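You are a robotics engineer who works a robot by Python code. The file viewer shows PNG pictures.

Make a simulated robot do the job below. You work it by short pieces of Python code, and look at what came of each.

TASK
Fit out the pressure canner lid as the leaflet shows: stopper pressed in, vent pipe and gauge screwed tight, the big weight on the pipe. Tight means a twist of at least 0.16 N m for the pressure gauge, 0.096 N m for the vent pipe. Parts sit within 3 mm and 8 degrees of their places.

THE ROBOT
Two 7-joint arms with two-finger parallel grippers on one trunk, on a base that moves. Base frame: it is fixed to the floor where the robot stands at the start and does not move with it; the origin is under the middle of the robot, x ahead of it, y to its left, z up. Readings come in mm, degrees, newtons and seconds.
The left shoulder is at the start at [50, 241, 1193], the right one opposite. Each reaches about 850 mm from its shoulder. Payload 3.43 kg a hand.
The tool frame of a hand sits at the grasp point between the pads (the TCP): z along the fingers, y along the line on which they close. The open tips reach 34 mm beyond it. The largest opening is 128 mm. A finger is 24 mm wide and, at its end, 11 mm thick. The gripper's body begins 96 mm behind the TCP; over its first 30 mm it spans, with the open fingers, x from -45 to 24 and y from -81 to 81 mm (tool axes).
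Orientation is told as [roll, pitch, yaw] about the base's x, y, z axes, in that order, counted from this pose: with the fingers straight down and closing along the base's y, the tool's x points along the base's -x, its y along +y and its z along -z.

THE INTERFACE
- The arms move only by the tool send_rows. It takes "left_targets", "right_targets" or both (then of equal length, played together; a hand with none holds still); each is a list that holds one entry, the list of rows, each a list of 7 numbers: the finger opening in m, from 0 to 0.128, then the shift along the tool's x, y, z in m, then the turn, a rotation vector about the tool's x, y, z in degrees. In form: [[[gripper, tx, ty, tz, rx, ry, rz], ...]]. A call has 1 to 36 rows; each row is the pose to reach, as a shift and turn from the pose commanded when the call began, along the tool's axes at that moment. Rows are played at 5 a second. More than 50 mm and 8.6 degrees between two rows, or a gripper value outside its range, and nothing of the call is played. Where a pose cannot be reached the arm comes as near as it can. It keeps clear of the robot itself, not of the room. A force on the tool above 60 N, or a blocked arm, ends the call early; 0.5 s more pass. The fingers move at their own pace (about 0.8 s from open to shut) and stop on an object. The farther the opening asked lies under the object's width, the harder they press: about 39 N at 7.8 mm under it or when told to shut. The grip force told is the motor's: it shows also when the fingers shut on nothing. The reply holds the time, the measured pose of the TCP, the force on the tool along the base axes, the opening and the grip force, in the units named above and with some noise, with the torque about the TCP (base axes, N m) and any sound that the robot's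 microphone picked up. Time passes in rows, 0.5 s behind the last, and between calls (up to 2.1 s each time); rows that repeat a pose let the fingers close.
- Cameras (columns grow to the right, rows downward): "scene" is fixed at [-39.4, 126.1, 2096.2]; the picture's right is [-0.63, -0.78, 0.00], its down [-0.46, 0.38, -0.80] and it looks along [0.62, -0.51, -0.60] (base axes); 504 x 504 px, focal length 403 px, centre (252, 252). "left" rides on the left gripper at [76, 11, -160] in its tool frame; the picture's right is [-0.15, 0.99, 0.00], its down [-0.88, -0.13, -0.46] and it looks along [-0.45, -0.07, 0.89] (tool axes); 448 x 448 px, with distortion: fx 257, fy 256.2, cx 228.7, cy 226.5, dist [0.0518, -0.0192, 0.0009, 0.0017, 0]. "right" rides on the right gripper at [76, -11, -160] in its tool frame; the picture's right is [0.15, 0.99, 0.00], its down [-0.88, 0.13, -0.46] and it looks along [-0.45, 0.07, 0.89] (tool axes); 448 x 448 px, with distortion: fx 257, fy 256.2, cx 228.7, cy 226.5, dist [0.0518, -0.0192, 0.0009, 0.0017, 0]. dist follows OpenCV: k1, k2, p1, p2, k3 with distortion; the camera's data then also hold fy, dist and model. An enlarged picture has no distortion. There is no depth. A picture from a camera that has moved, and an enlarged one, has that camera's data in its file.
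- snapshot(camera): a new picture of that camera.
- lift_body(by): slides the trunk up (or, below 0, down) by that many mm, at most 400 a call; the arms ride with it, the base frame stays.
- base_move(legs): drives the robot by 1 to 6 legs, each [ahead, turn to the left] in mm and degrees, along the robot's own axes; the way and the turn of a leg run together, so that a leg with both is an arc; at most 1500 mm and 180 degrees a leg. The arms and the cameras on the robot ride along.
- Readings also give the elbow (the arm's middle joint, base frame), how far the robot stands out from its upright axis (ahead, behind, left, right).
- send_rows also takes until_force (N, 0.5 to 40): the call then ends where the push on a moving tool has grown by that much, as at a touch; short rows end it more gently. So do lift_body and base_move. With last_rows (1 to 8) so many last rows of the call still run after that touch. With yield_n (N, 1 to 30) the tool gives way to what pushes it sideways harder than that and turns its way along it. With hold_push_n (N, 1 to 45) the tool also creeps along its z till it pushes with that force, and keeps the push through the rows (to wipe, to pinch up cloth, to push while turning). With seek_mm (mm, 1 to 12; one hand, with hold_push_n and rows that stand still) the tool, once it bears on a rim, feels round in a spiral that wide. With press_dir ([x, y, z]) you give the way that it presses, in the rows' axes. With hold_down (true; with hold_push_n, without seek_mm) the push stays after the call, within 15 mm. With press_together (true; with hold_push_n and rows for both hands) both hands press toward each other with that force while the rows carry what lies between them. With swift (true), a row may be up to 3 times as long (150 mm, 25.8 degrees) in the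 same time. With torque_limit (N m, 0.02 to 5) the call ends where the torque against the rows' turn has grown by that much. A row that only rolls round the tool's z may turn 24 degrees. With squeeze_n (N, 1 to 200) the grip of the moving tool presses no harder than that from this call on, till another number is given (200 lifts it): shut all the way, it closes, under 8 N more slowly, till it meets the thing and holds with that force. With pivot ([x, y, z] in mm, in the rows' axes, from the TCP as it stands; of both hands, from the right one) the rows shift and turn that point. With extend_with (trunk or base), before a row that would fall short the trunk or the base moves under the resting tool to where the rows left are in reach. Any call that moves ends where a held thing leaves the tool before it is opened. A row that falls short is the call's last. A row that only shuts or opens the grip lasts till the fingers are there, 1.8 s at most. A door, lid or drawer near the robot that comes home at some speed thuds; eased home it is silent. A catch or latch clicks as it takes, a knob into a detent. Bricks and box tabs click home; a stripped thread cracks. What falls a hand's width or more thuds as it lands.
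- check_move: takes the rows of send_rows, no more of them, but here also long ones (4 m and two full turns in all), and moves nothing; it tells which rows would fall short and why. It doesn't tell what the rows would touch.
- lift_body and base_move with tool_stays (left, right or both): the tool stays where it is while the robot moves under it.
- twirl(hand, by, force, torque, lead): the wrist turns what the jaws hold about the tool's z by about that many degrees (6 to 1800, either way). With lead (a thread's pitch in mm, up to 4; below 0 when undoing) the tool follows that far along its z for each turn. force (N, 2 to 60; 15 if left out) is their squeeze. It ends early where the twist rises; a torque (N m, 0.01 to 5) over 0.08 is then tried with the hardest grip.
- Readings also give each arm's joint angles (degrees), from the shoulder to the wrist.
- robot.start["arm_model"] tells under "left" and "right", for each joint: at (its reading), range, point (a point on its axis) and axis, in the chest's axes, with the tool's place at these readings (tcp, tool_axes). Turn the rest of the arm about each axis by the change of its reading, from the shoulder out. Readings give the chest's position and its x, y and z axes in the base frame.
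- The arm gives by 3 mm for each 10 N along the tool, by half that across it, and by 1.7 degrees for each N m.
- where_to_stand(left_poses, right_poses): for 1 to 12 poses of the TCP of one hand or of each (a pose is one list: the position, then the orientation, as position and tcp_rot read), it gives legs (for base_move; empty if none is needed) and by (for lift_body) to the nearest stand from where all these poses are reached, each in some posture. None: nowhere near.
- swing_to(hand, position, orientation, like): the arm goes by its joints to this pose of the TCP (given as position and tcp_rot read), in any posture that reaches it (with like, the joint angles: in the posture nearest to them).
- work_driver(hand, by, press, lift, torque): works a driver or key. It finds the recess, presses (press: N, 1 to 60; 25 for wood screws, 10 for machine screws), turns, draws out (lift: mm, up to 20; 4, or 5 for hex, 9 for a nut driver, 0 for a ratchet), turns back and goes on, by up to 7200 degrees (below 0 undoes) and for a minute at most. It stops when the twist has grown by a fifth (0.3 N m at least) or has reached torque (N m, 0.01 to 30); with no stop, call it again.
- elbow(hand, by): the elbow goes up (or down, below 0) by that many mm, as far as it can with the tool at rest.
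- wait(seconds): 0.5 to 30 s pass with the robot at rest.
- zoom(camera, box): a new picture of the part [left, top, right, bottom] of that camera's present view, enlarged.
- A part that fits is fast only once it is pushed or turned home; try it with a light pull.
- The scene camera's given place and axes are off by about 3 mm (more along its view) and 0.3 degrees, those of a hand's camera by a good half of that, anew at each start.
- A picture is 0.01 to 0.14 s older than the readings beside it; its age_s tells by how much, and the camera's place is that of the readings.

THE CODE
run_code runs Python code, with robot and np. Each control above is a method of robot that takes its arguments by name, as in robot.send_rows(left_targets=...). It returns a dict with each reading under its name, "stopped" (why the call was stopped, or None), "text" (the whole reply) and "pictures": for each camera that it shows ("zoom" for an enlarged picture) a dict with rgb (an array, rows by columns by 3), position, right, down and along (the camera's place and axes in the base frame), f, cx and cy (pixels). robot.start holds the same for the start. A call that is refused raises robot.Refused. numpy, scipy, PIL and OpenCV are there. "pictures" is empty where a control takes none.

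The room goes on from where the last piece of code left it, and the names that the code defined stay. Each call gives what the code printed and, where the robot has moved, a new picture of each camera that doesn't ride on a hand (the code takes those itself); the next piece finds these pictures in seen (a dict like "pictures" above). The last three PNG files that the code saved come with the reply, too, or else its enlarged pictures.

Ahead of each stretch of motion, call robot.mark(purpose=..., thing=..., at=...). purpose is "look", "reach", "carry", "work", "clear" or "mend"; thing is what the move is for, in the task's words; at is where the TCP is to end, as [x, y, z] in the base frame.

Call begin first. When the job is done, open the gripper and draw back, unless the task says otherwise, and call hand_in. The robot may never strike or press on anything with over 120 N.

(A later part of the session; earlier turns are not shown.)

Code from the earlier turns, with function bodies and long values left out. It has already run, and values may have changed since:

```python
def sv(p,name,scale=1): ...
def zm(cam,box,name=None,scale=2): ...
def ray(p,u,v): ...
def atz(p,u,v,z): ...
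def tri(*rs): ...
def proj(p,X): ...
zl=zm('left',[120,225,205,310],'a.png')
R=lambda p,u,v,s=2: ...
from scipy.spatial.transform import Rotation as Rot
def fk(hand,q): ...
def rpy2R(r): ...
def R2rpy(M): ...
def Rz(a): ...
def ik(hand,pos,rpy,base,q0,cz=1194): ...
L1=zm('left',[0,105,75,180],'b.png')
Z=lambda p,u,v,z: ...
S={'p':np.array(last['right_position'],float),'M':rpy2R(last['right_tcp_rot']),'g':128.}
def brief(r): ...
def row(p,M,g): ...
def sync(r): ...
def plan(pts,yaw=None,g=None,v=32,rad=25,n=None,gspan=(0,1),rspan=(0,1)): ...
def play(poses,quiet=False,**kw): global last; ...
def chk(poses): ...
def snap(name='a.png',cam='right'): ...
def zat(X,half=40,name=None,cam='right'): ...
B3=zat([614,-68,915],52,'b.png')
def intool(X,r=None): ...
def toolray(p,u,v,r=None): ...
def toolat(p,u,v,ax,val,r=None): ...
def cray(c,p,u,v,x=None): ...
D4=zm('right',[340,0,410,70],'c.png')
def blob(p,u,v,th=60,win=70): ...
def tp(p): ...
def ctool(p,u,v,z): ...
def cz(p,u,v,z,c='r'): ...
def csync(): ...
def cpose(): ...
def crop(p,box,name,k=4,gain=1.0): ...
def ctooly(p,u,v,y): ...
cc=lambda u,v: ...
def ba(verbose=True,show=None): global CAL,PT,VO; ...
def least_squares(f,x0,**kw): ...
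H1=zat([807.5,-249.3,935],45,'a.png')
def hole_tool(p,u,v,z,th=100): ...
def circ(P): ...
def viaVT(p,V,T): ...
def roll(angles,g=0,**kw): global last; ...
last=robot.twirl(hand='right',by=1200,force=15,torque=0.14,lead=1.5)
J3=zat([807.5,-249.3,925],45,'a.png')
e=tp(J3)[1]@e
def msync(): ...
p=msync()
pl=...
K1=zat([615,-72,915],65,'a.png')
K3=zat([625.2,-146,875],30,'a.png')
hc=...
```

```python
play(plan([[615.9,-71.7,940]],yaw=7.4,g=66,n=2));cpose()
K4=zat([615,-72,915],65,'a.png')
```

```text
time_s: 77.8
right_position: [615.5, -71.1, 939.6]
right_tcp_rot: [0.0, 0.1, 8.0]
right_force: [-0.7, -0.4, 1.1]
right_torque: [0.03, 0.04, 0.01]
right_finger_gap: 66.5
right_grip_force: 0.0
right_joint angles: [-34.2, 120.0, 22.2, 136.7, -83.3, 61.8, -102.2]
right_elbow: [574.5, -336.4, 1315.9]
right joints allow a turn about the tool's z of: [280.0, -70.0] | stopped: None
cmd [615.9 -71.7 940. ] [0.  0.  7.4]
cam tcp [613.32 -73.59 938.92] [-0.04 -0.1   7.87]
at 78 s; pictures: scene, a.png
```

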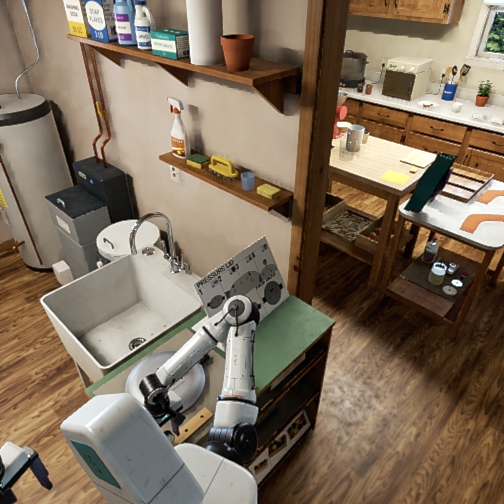

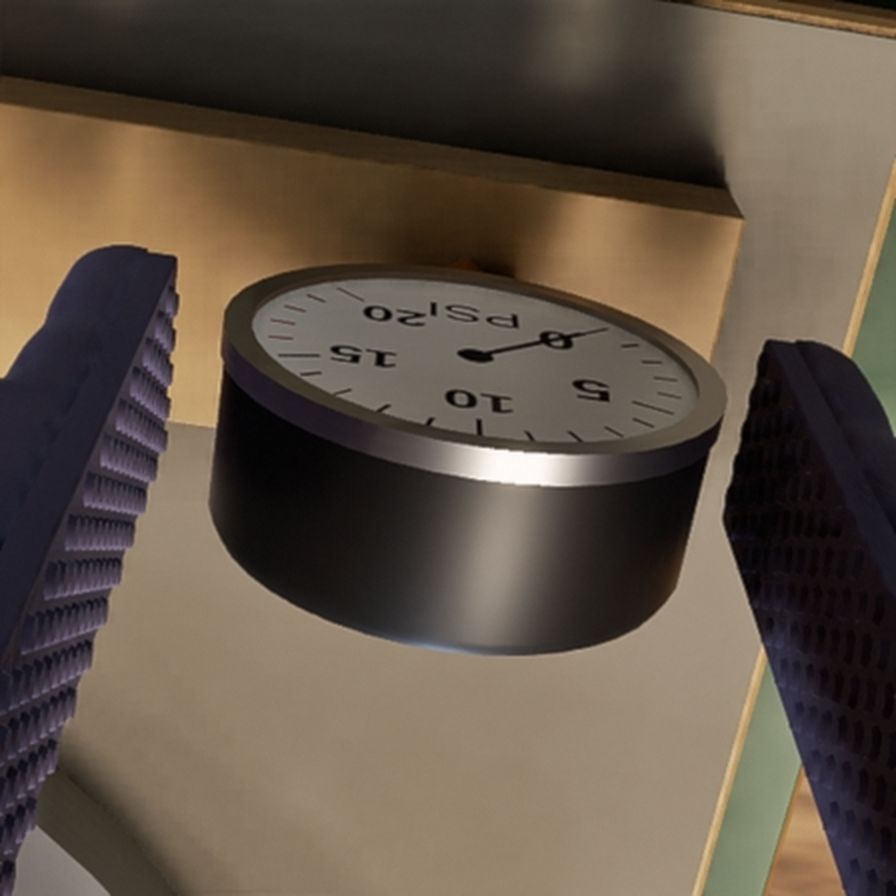

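```python
K5=zat([625.2,-146,875],30,'a.png')
PT['rh']=cz(K3,494,443,875)+[0.2,-0.55,0];print(PT['rh'])
def locate(obs):
    # true TCP from known points, with the camera's orientation
    rs=[]
    for p,u,v,X in obs:
        o,d=cray('r',p,u,v);rs.append((np.array(X)-(o-tp(p)[0]),d))
    return tri(*rs)
print(blob(K5,448+50,448,60))
print(locate([(K4,475,355,PT['gc']),(K4,745,218,PT['c3']),(K5,*blob(K5,498,448,75)[:2],PT['rh'])]))
for z in (20,21,22): print(ctool(K4,475,355,z),ctool(K4,468,258,z+43.25))
```

```text
[ 625.26 -146.18  875.  ]
(466.70703125, 427.47381591796875, 177.2310333251953, 198.9541473388672)
(array([613.77, -72.07, 939.22]), [0.08340807466044374, 0.0225548104735934, 0.08446244437900911])
[ 9.98  0.05 20.  ] [ 7.52  0.23 63.25]
[ 9.62  0.13 21.  ] [ 7.22  0.29 64.25]
[ 9.26  0.2  22.  ] [ 6.92  0.35 65.25]
at 78 s; pictures: a.png
```

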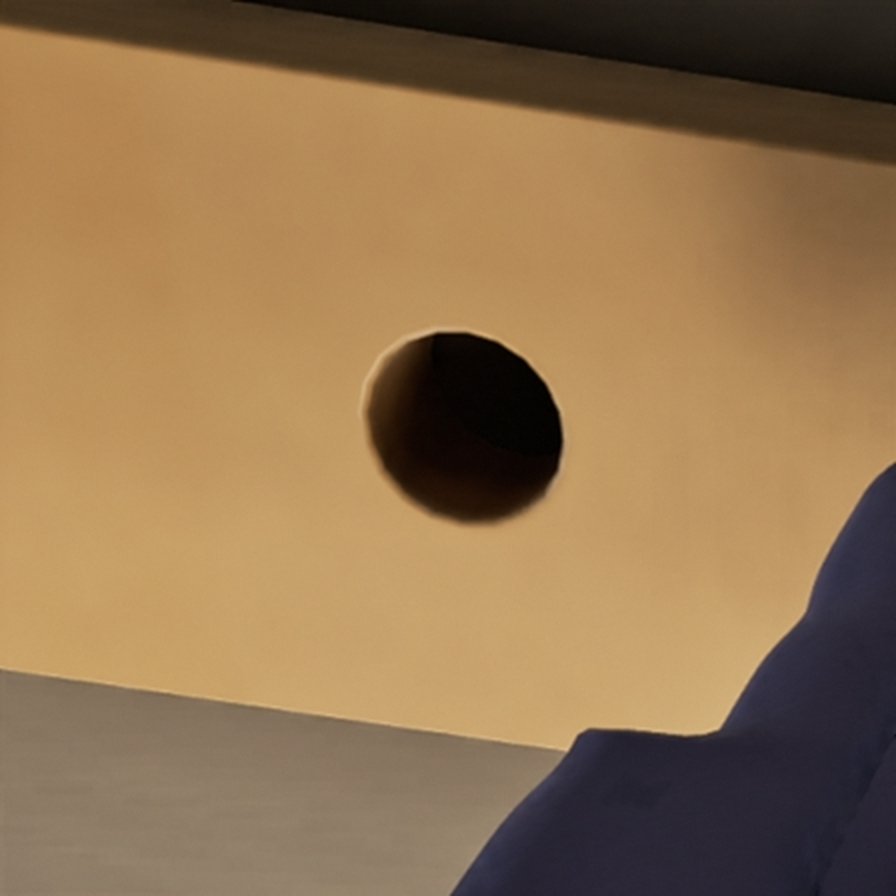

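```python
q=S['p']+[1.7,0.35,0]
play([(q,S['M'],62),(q,S['M'],0)]);cpose()
K6=zat([615,-72,915],65,'a.png')
```

```text
time_s: 79.0
right_position: [615.9, -72.9, 939.5]
right_tcp_rot: [0.1, 0.0, 7.6]
right_force: [-0.4, -0.4, 0.2]
right_torque: [0.0, -0.01, 0.01]
right_finger_gap: 52.9
right_grip_force: 38.9
right_joint angles: [-34.2, 120.0, 22.2, 136.3, -83.1, 61.8, -102.3]
right_elbow: [575.6, -335.5, 1316.1]
right joints allow a turn about the tool's z of: [280.0, -70.0] | stopped: None
cmd [617.6  -71.35 940.  ] [0.  0.  7.4]
cam tcp [615.42 -72.39 939.13] [ 0.07 -0.01  7.64]
at 79 s; pictures: scene, a.png
```

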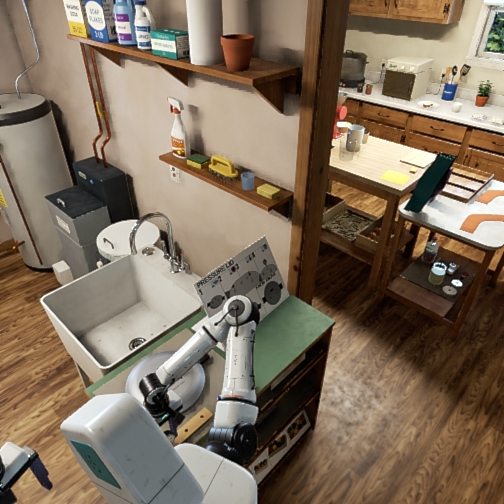

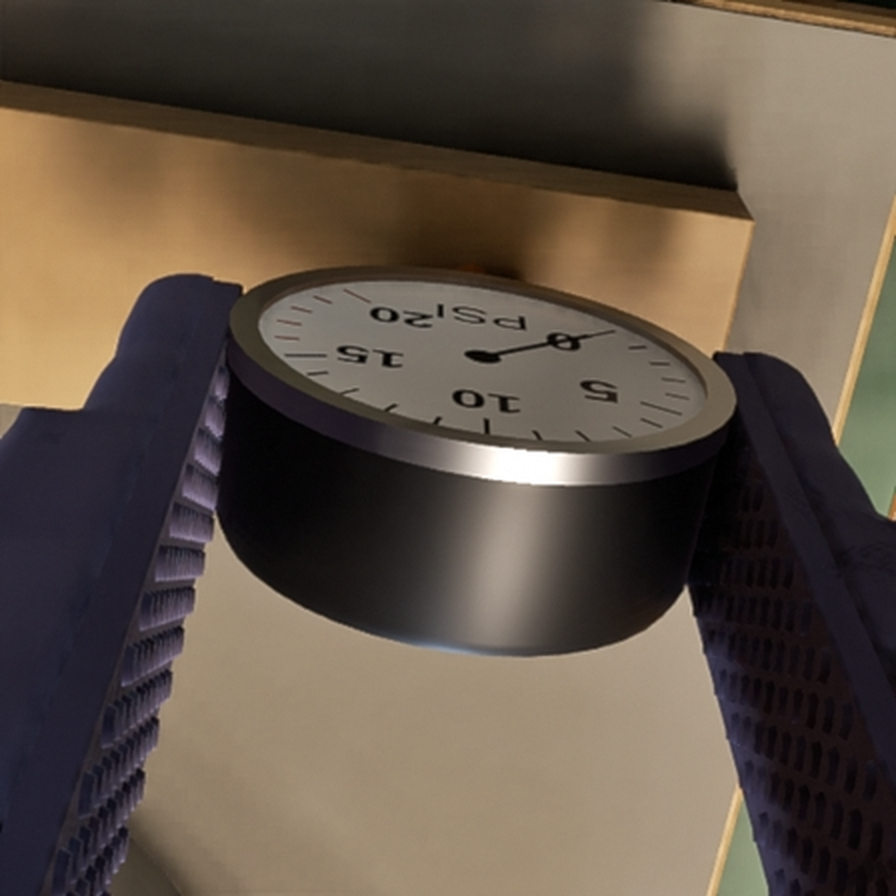

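```python
print('gc in tool',ctool(K6,482,356,21))
robot.mark(purpose='carry',thing='pressure gauge',at=[861.6,-179.3,1020])
p0=msync()
pl=plan([p0+[0,0,15]],n=2);S['p']=p0+[0,0,15]
pl+=plan([[p0[0],p0[1],1005],[700,-108,1042],[861.6,-179.3,1020]],yaw=6,rad=35,v=34);S['p']=p0
chk(pl)
play(pl);cpose()
rM=last;M1=zat([861.5,-179.2,930],45,'a.png');r5=snap('b.png')
```

```text
gc in tool [11.81 -0.06 21.  ]
every row is in reach
time_s: 82.5
right_position: [863.5, -178.3, 1021.6]
right_tcp_rot: [0.1, 0.1, 6.3]
right_force: [-0.2, 0.2, -0.8]
right_torque: [0.02, 0.0, 0.01]
right_finger_gap: 52.9
right_grip_force: 38.8
right_joint angles: [-44.2, 123.9, 29.3, 75.5, -61.4, 78.2, -156.7]
right_elbow: [597.1, -311.2, 1309.9]
right joints allow a turn about the tool's z of: [340.0, -10.0] | stopped: None
cmd [ 861.6 -179.3 1020. ] [0. 0. 6.]
cam tcp [ 863.46 -177.46 1021.41] [0.13 0.09 6.19]
at 82 s; pictures: scene, a.png, b.png
```

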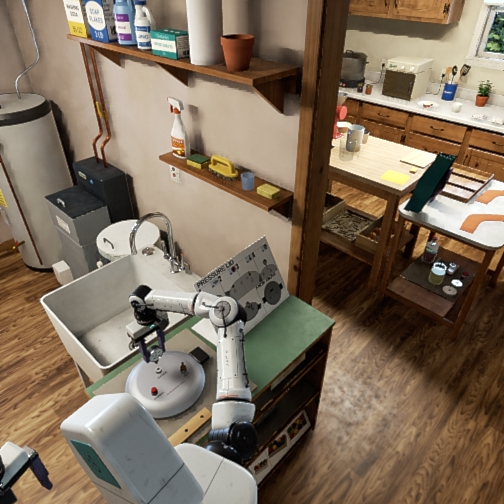

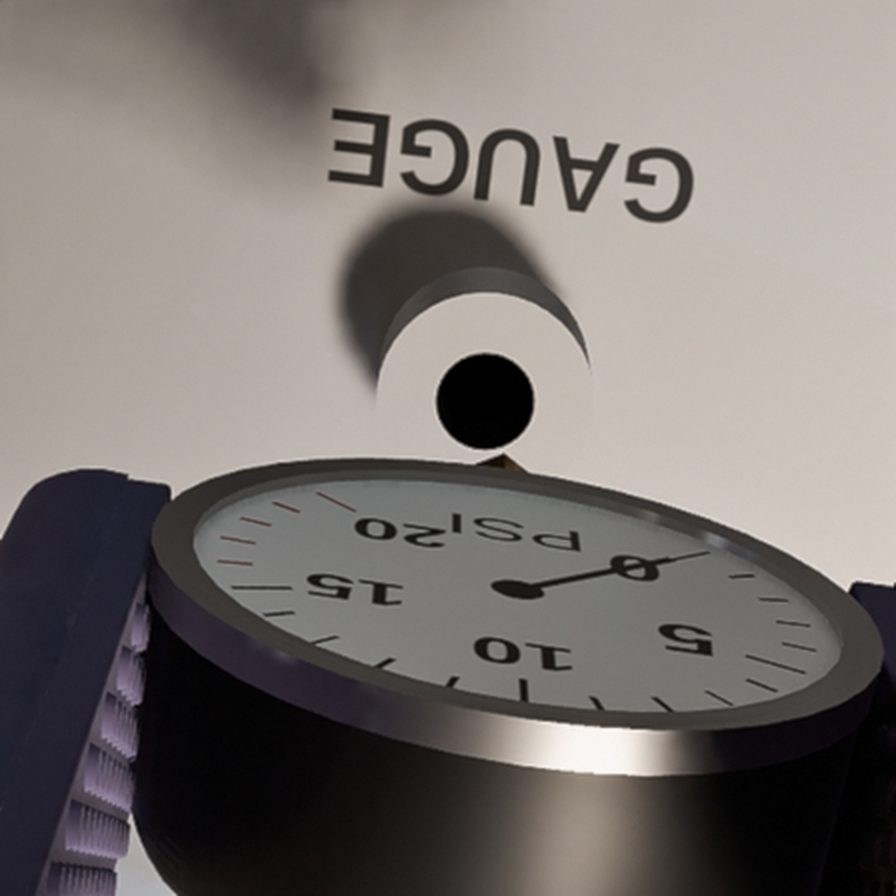

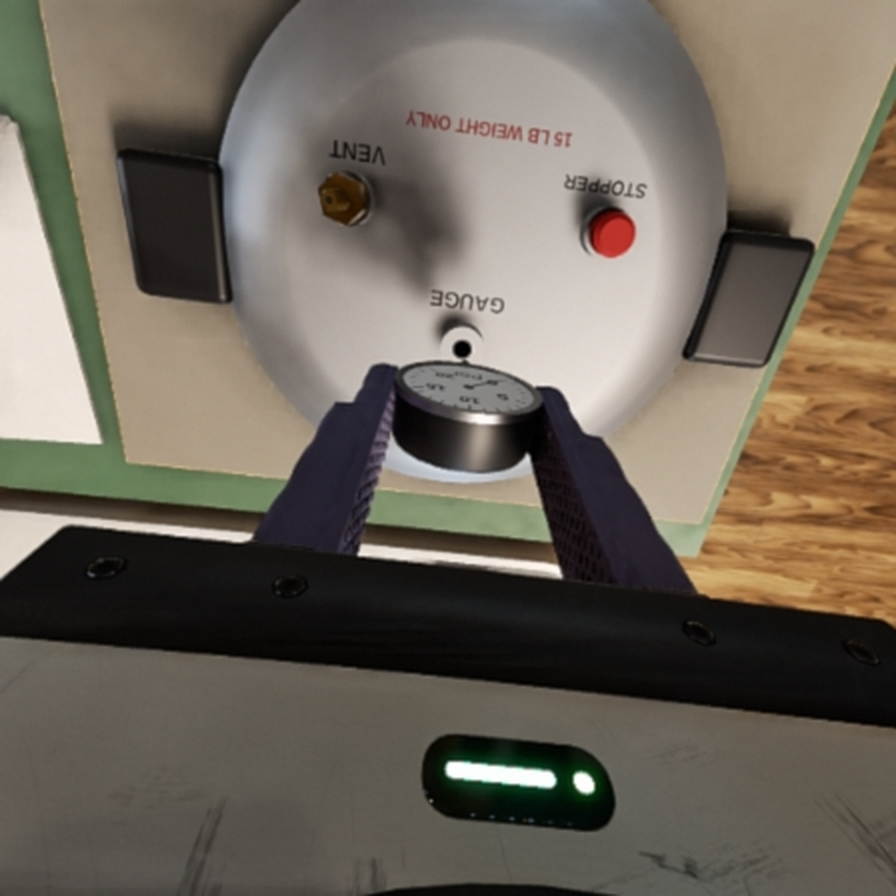

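```python
M2=zat([807.5,-249.3,935],25,'b.png');M3=zat([790.5,-126,925],25)
t,M=tp(M1);hg0,d=hole_tool(M1,485,401,106.6);print(hg0,d,t+M@hg0,'hex corner',ctool(M1,505,453,64.25),'gc',ctool(M1,518,589,21))
off=M@hg0
q=S['p']+[off[0]+0.2,off[1],-(106.6-79)]
robot.mark(purpose='carry',thing='pressure gauge',at=[861.6,-179.3,984])
play(plan([[q[0],q[1],q[2]+14],q],n=3));cpose()
N1=zat([861.5,-179.2,920],45,'a.png');N2=zat([861.5,-179.2,930],14,'c.png','scene')
```

```text
[  2.22  -0.48 106.6 ] 10.308873738819102 [ 861.11 -177.96  914.81] hex corner [ 9.35 -0.02 64.25] gc [11.78  0.01 21.  ]
time_s: 83.6
right_position: [859.7, -179.4, 994.2]
right_tcp_rot: [0.1, 0.1, 6.2]
right_force: [0.6, 0.6, -1.1]
right_torque: [0.0, -0.01, 0.02]
right_finger_gap: 52.9
right_grip_force: 39.1
right_joint angles: [-46.2, 123.0, 28.4, 77.5, -62.4, 74.6, -155.8]
right_elbow: [599.0, -310.2, 1301.4]
right joints allow a turn about the tool's z of: [340.0, -20.0] | stopped: None
cmd [ 859.46 -179.8   992.4 ] [0. 0. 6.]
cam tcp [ 861.23 -178.83  993.87] [0.02 0.03 6.25]
at 84 s; pictures: scene, b.png, a.png, c.png
```

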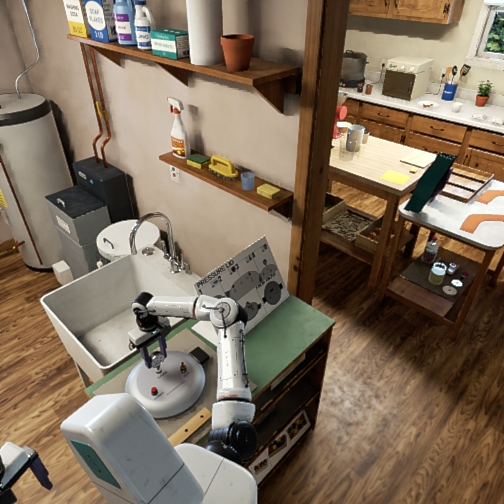

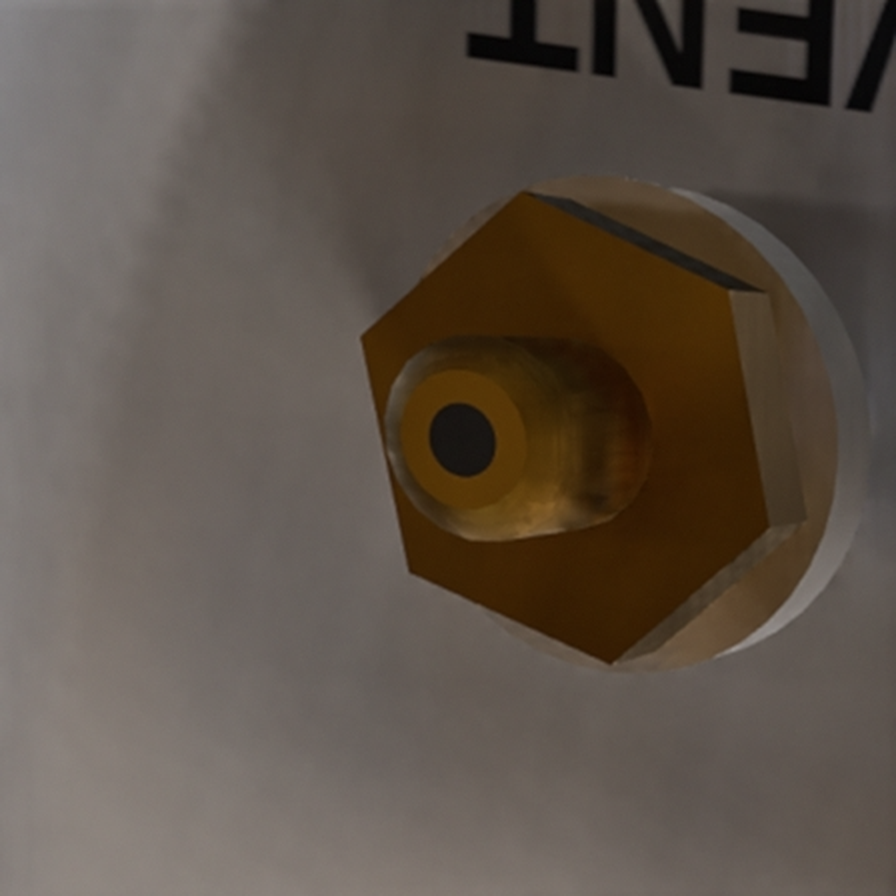

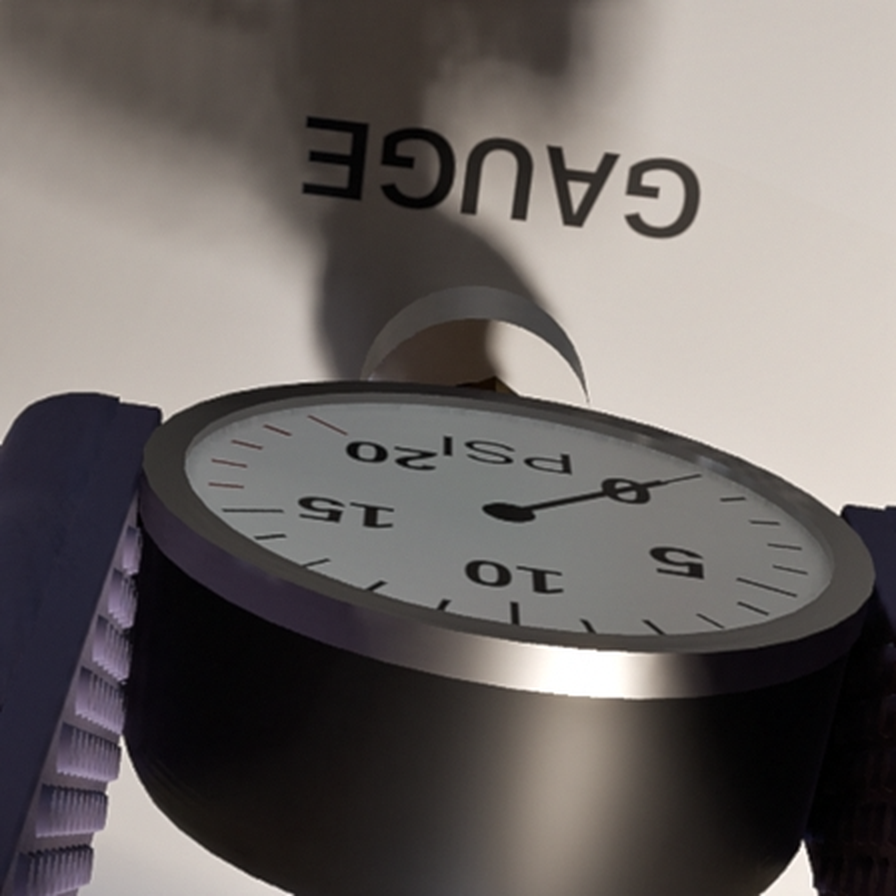

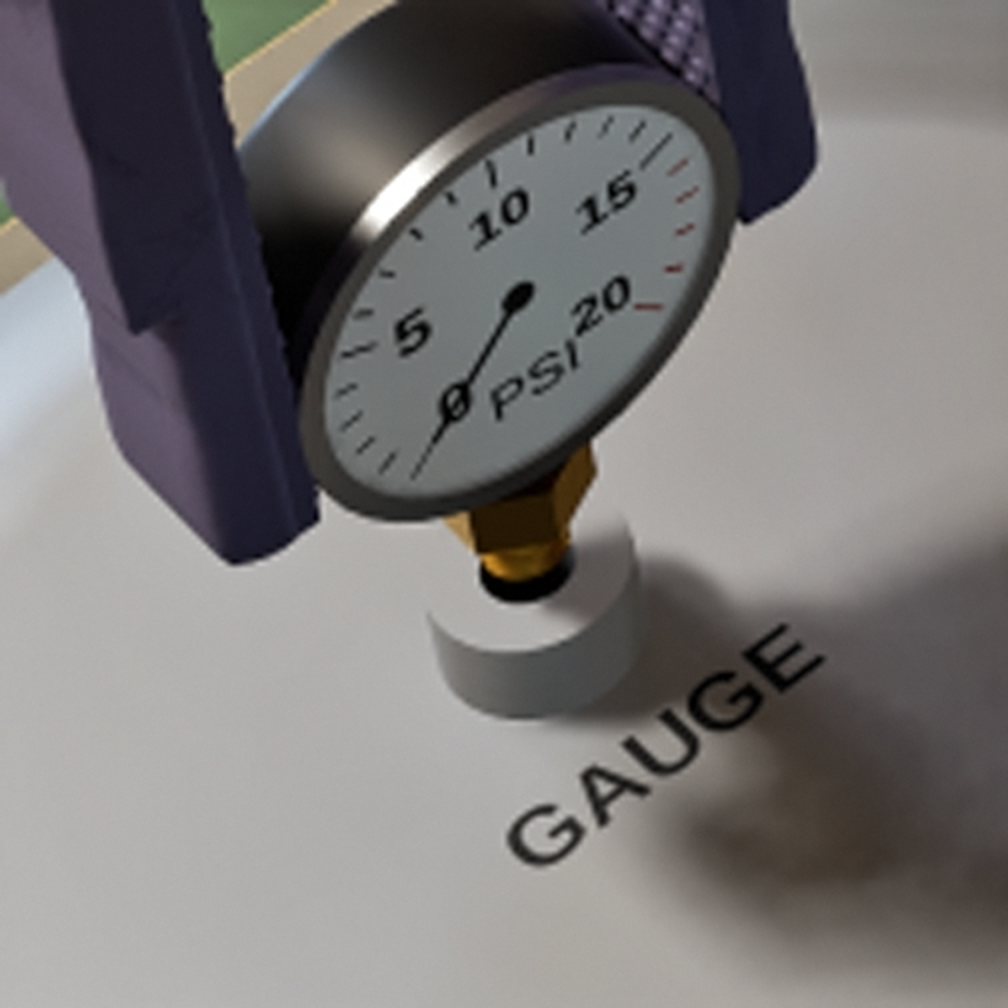

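```python
E0,A0=ctool(M1,333,108,106.6+12.3),ctool(M1,619,145,106.6+12.3)
a,b=ctool(N1,306,116,79+12.3),ctool(N1,619,152,79+12.3)
h=hg0+(a+b-E0-A0)/2;print(h,np.linalg.norm(E0-A0),np.linalg.norm(a-b))
d=tp(N1)[1]@np.array([h[0]-0.35,h[1],0]);print(d);assert np.linalg.norm(d)<1.5
q=S['p']+[d[0],d[1],-1.5]
pl=[(q+[0,0,-1.7*k],S['M'],0) for k in range(9)]
play(pl,until_force=3);cpose()
N3=zat([861.5,-179.2,920],45,'a.png');N4=zat([861.5,-179.2,930],14,'c.png','scene')
```

```text
[-1.07 -0.5  79.  ] 30.474047094772793 30.452888100438056
[ 1.47 -0.34 -0.  ]
Traceback (most recent call last):
  File "code46", line 5, in <module>
    d=tp(N1)[1]@np.array([h[0]-0.35,h[1],0]);print(d);assert np.linalg.norm(d)<1.5
                                                             ^^^^^^^^^^^^^^^^^^^^^
AssertionError
at 84 s; pictures: none, as the robot has not moved
```

```python
q=S['p']+[1.25,-0.35,-1.0]
pl=[(q+[0,0,-1.7*k],S['M'],0) for k in range(9)]
play(pl,until_force=3);cpose()
N3=zat([861.5,-179.2,920],45,'a.png');N4=zat([861.5,-179.2,930],14,'c.png','scene')
```

```text
time_s: 85.7
right_position: [862.5, -179.6, 983.1]
right_tcp_rot: [0.1, 0.1, 6.2]
right_force: [-1.2, -0.7, -0.1]
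right_torque: [0.02, -0.01, -0.01]
right_finger_gap: 52.9
right_grip_force: 38.9
right_joint angles: [-47.7, 123.0, 28.3, 77.3, -62.4, 73.1, -156.0]
right_elbow: [604.3, -309.2, 1295.5]
right joints allow a turn about the tool's z of: [340.0, -20.0]
stopped in row 8 (right hand): the force on the tool changed by as much as was asked; the commanded pose now lies on the row's line, as far along as the tool got | stopped: stopped in row 8 (right hand): the force on the tool changed by as much as was asked; the commanded pose now lies on the row's line, as far along as the tool got
cmd [ 860.71 -180.15  977.8 ] [0. 0. 6.]
cam tcp [ 861.43 -179.28  982.33] [0.07 0.07 6.2 ]
at 86 s; pictures: scene, a.png, c.png
```

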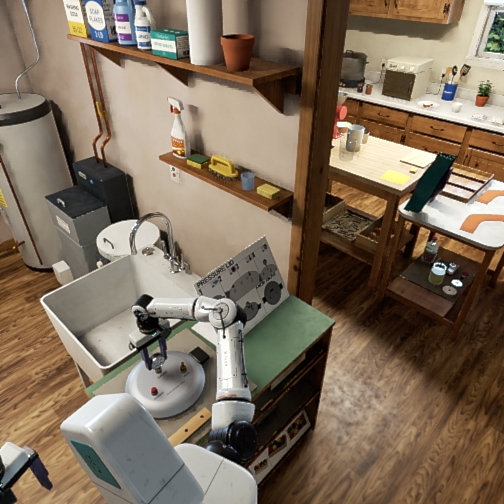

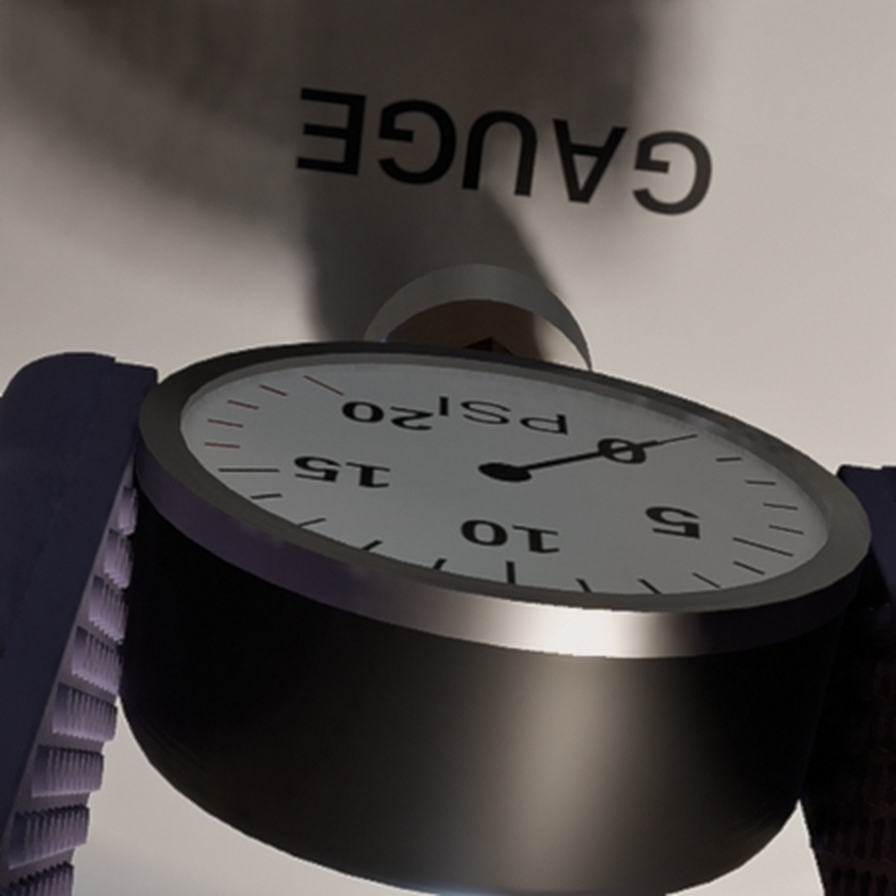

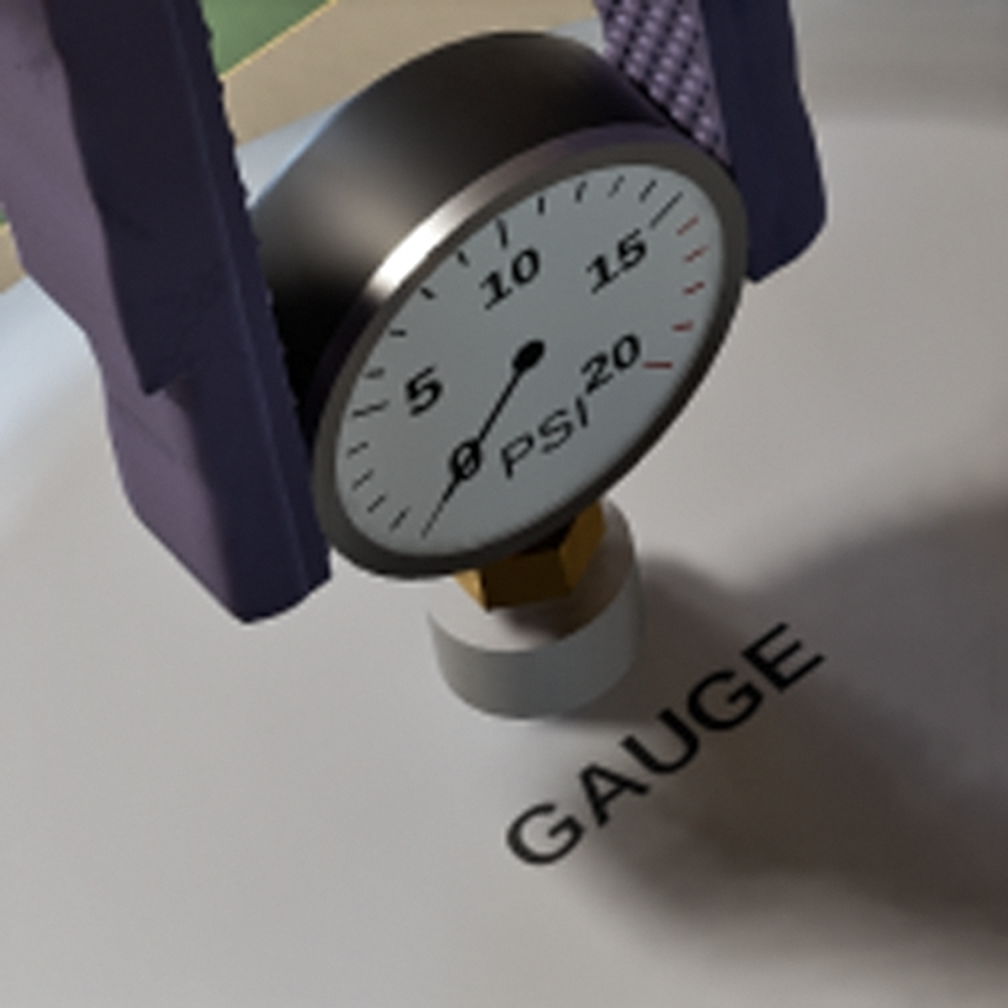

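```python
robot.mark(purpose='work',thing='pressure gauge',at=[861.6,-179.3,979])
roll([8,24]+list(np.linspace(44,308,13))+[320],hold_push_n=4,torque_limit=0.12)
O1=zat([861.5,-179.2,920],45,'a.png');O2=zat([861.5,-179.2,930],14,'c.png','scene')
```

```text
time_s: 89.6
right_position: [861.5, -179.6, 982.3]
right_tcp_rot: [-0.1, 0.1, 45.7]
right_force: [0.8, -0.1, 2.3]
right_torque: [0.03, 0.04, 0.0]
right_finger_gap: 52.9
right_grip_force: 38.7
right_joint angles: [-42.0, 147.9, -9.1, 77.3, -20.3, 55.6, 143.1]
right_elbow: [607.0, -215.8, 1371.2]
right joints allow a turn about the tool's z of: [20.0, -340.0] | stopped: None
cam tcp [ 861.95 -179.31  982.53] [-0.03 -0.03 45.57]
at 90 s; pictures: scene, a.png, c.png
```

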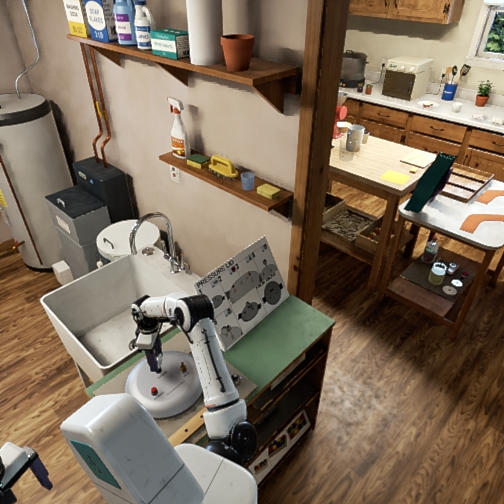

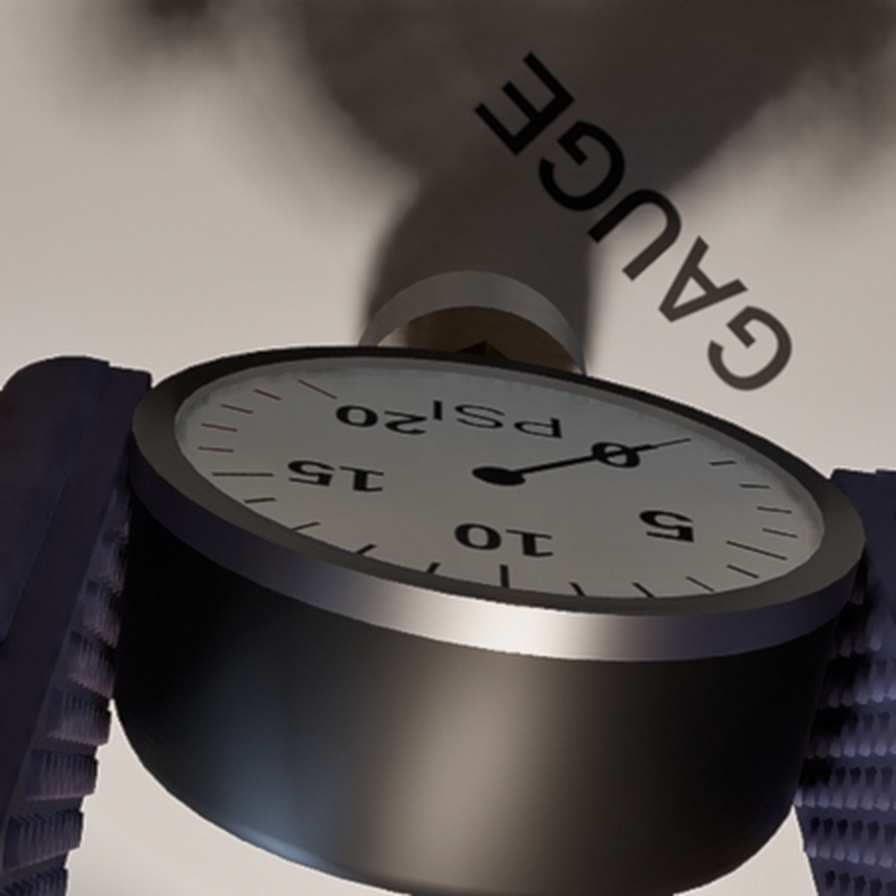

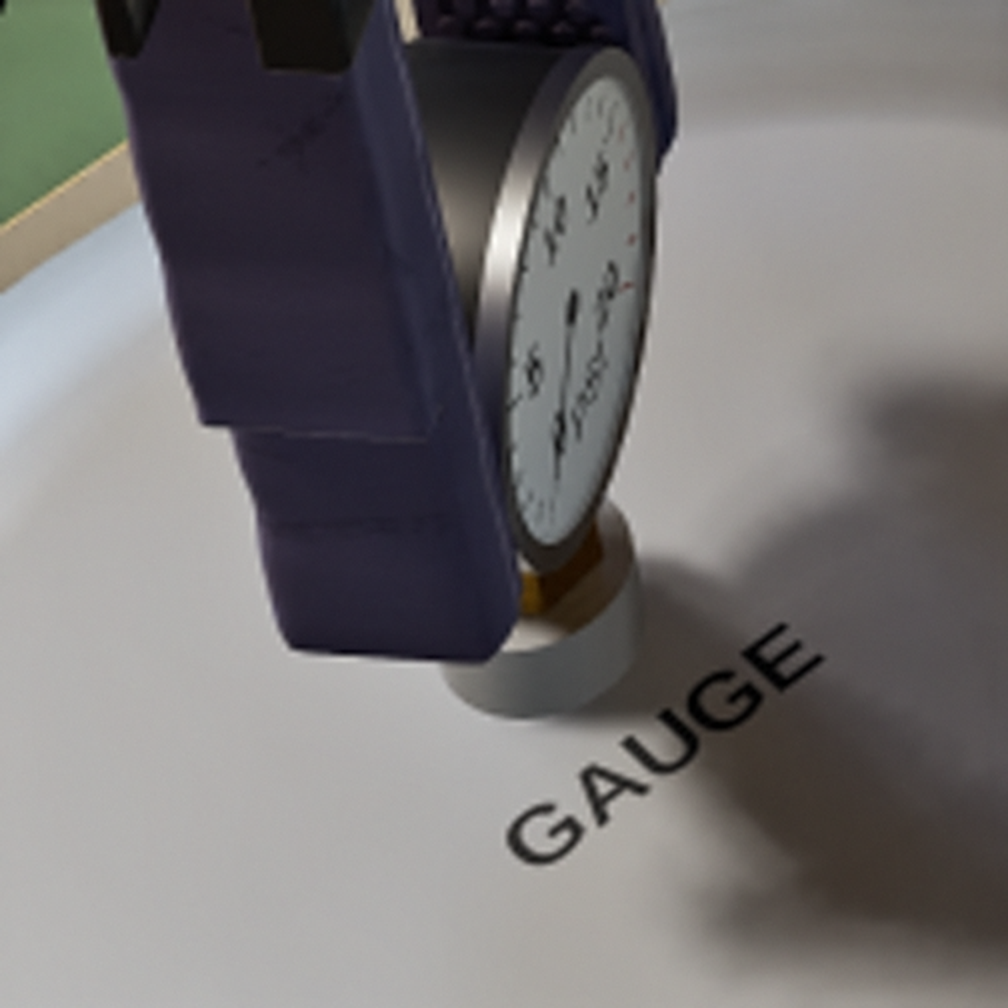

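```python
half=[12,34,57,80,103,126,148,168,180]
def regrip():
    global last
    rows=[[.072,0,0,0,0,0,0]]+[[.072,0,0,0,0,0,-float(a)] for a in half]+[[0,0,0,0,0,0,-180.]]
    last=robot.send_rows(right_targets=[rows]);short()
def short():
    r=last;print(r['time_s'],r['right_position'],r['right_tcp_rot'],'F',r['right_force'],'T',r['right_torque'],'gap',r['right_finger_gap'],'q7',r['right_joint angles'][6],r['stopped'],[l for l in r['text'].split('\n') if 'heard' in l])
def stroke(angles=half,**kw):
    global last
    last=robot.send_rows(right_targets=[[[0,0,0,0,0,0,float(a)] for a in angles]],**kw);short()
regrip()
assert 51.5<last['right_finger_gap']<54.5
stroke(hold_push_n=2,torque_limit=0.12)
O3=zat([861.5,-179.2,920],45,'a.png');O4=zat([861.5,-179.2,930],14,'c.png','scene')
```

```text
93.5 [860.4, -180.3, 981.8] [0.1, 0.0, -133.6] F [-0.2, 0.5, -0.4] T [-0.02, -0.04, 0.02] gap 52.9 q7 -16.0 None []
95.9 [861.8, -179.4, 980.9] [0.0, -0.1, 45.9] F [1.3, 1.0, 2.9] T [-0.03, 0.06, 0.04] gap 52.9 q7 148.0 None []
at 96 s; pictures: scene, a.png, c.png
```

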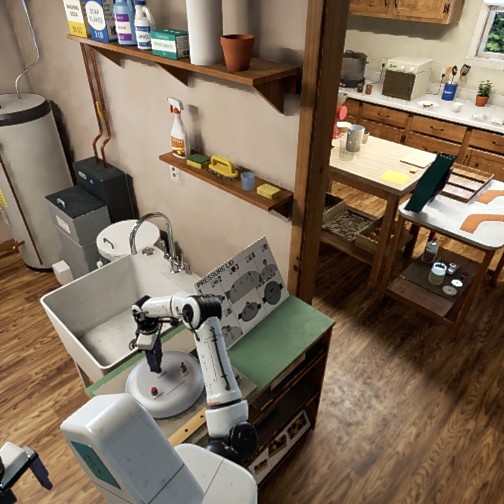

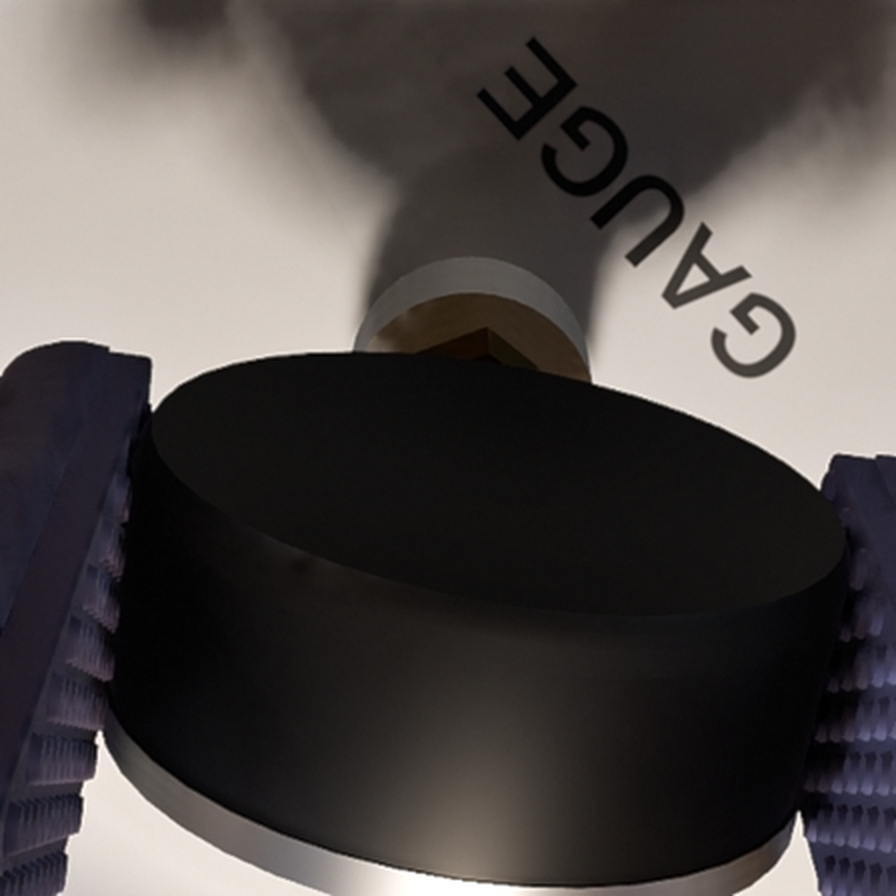

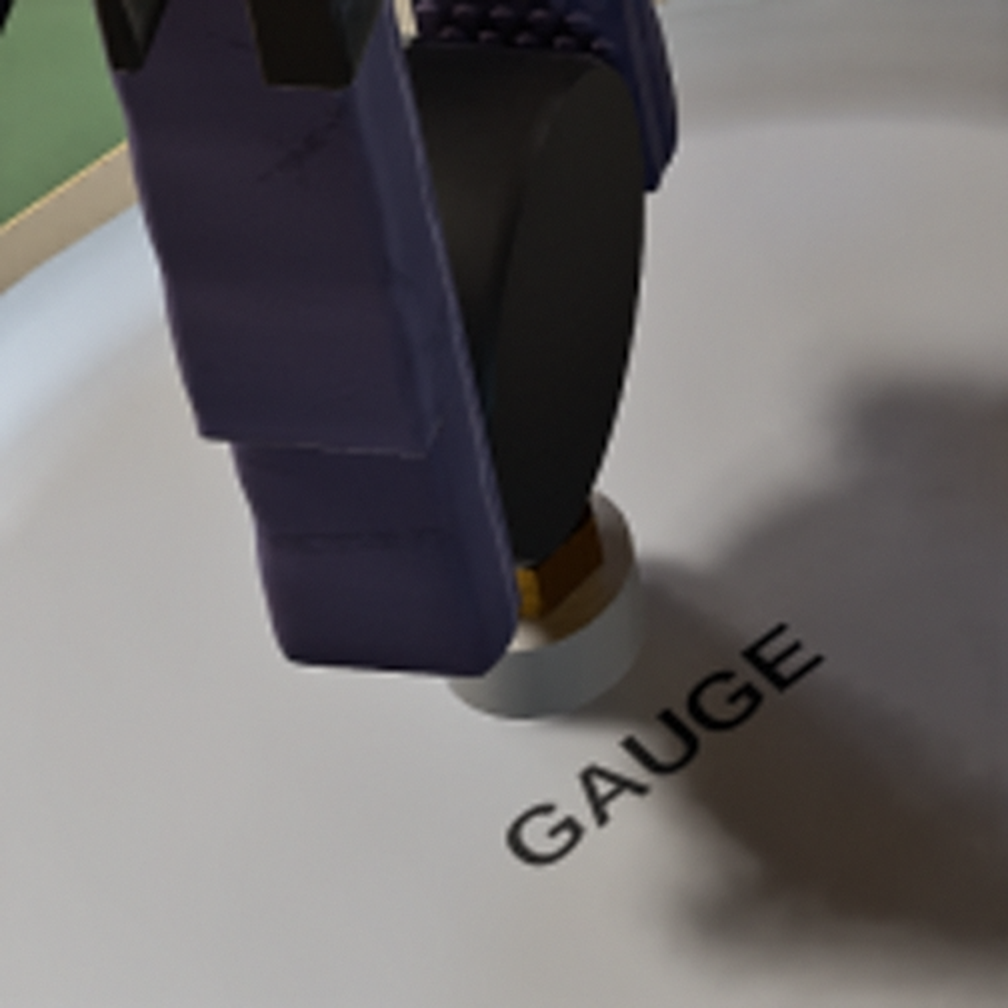

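```python
tot=500
for k in range(2):
    regrip()
    assert 51.5<last['right_finger_gap']<54.5 and not last['stopped']
    stroke(hold_push_n=1.5,torque_limit=0.1)
    if last['stopped']: break
    tot+=180
print(tot)
O5=zat([861.5,-179.2,920],45,'a.png');O6=zat([861.5,-179.2,930],14,'c.png','scene')
```

```text
99.9 [861.8, -178.5, 979.0] [0.3, 0.1, -133.6] F [2.3, -1.2, 0.1] T [-0.08, -0.16, 0.0] gap 52.9 q7 -15.9 None []
102.3 [861.7, -178.6, 978.5] [0.2, 0.2, 45.9] F [2.5, -1.0, -0.6] T [0.08, 0.01, 0.03] gap 52.9 q7 147.4 None []
106.5 [859.8, -180.1, 979.9] [0.0, -0.1, -133.8] F [0.1, -0.2, 2.6] T [-0.01, 0.09, 0.02] gap 52.9 q7 -16.1 None []
108.9 [861.5, -179.5, 978.6] [0.1, -0.2, 46.2] F [1.9, 1.8, 1.9] T [-0.02, 0.02, 0.0] gap 52.9 q7 147.0 None []
860
at 109 s; pictures: scene, a.png, c.png
```

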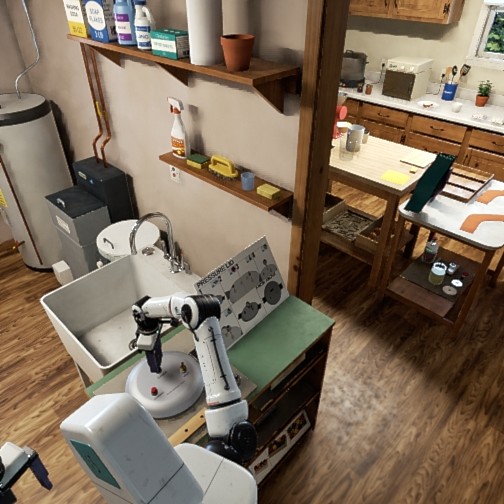

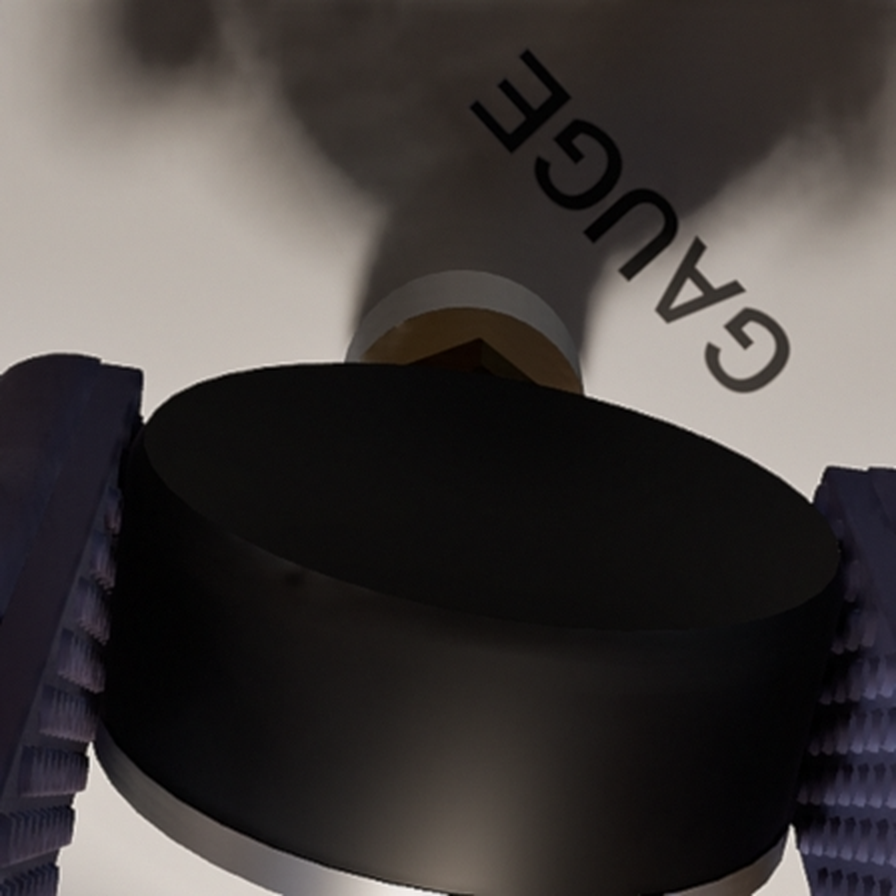

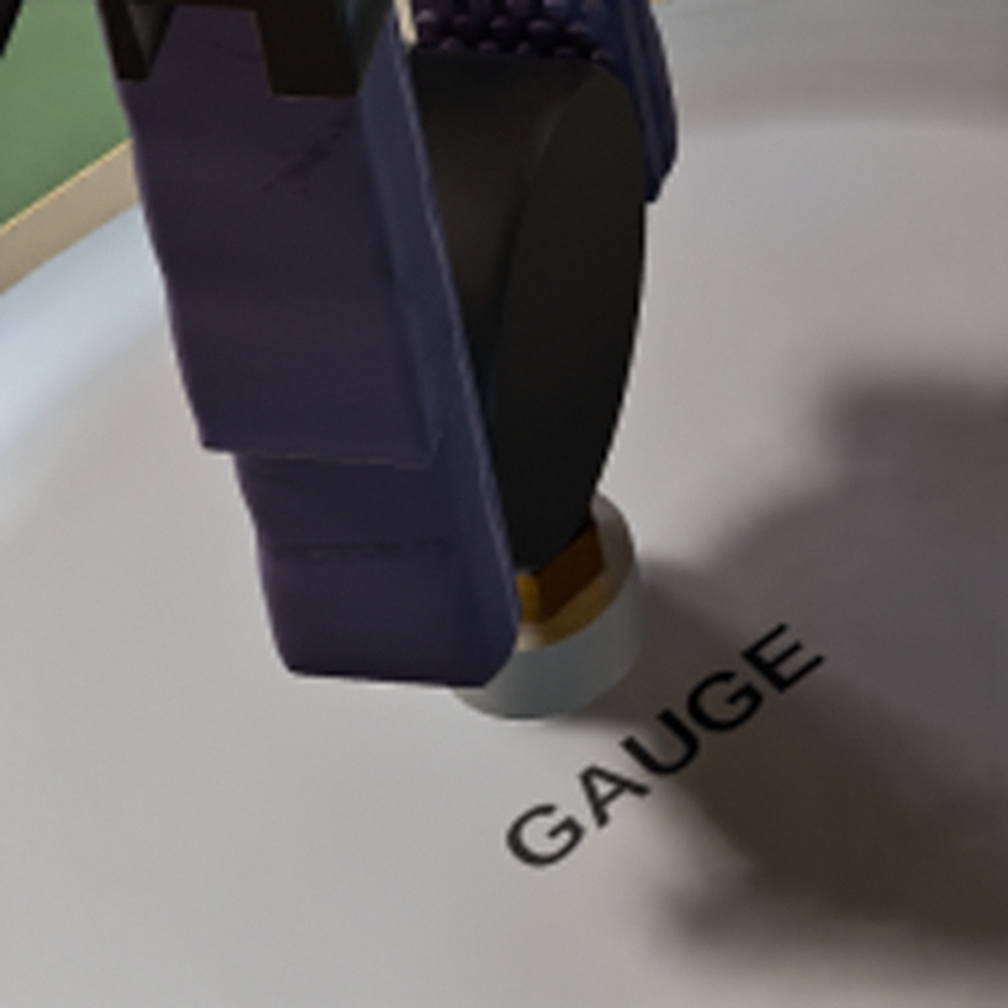

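```python
regrip()
assert 51.5<last['right_finger_gap']<54.5 and not last['stopped']
stroke(np.linspace(0,180,14)[1:],hold_push_n=1.5,torque_limit=0.08)
O7=zat([861.5,-179.2,920],45,'a.png');O8=zat([861.5,-179.2,930],14,'c.png','scene')
```

```text
113.0 [861.0, -180.5, 978.1] [-0.2, -0.2, -133.8] F [-0.2, 0.6, -0.5] T [-0.02, 0.01, -0.05] gap 52.9 q7 -15.8 None []
116.1 [861.8, -179.4, 977.8] [-0.2, -0.2, 45.9] F [1.8, 1.4, 1.6] T [0.07, -0.07, 0.05] gap 52.9 q7 149.3 None []
at 116 s; pictures: scene, a.png, c.png
```

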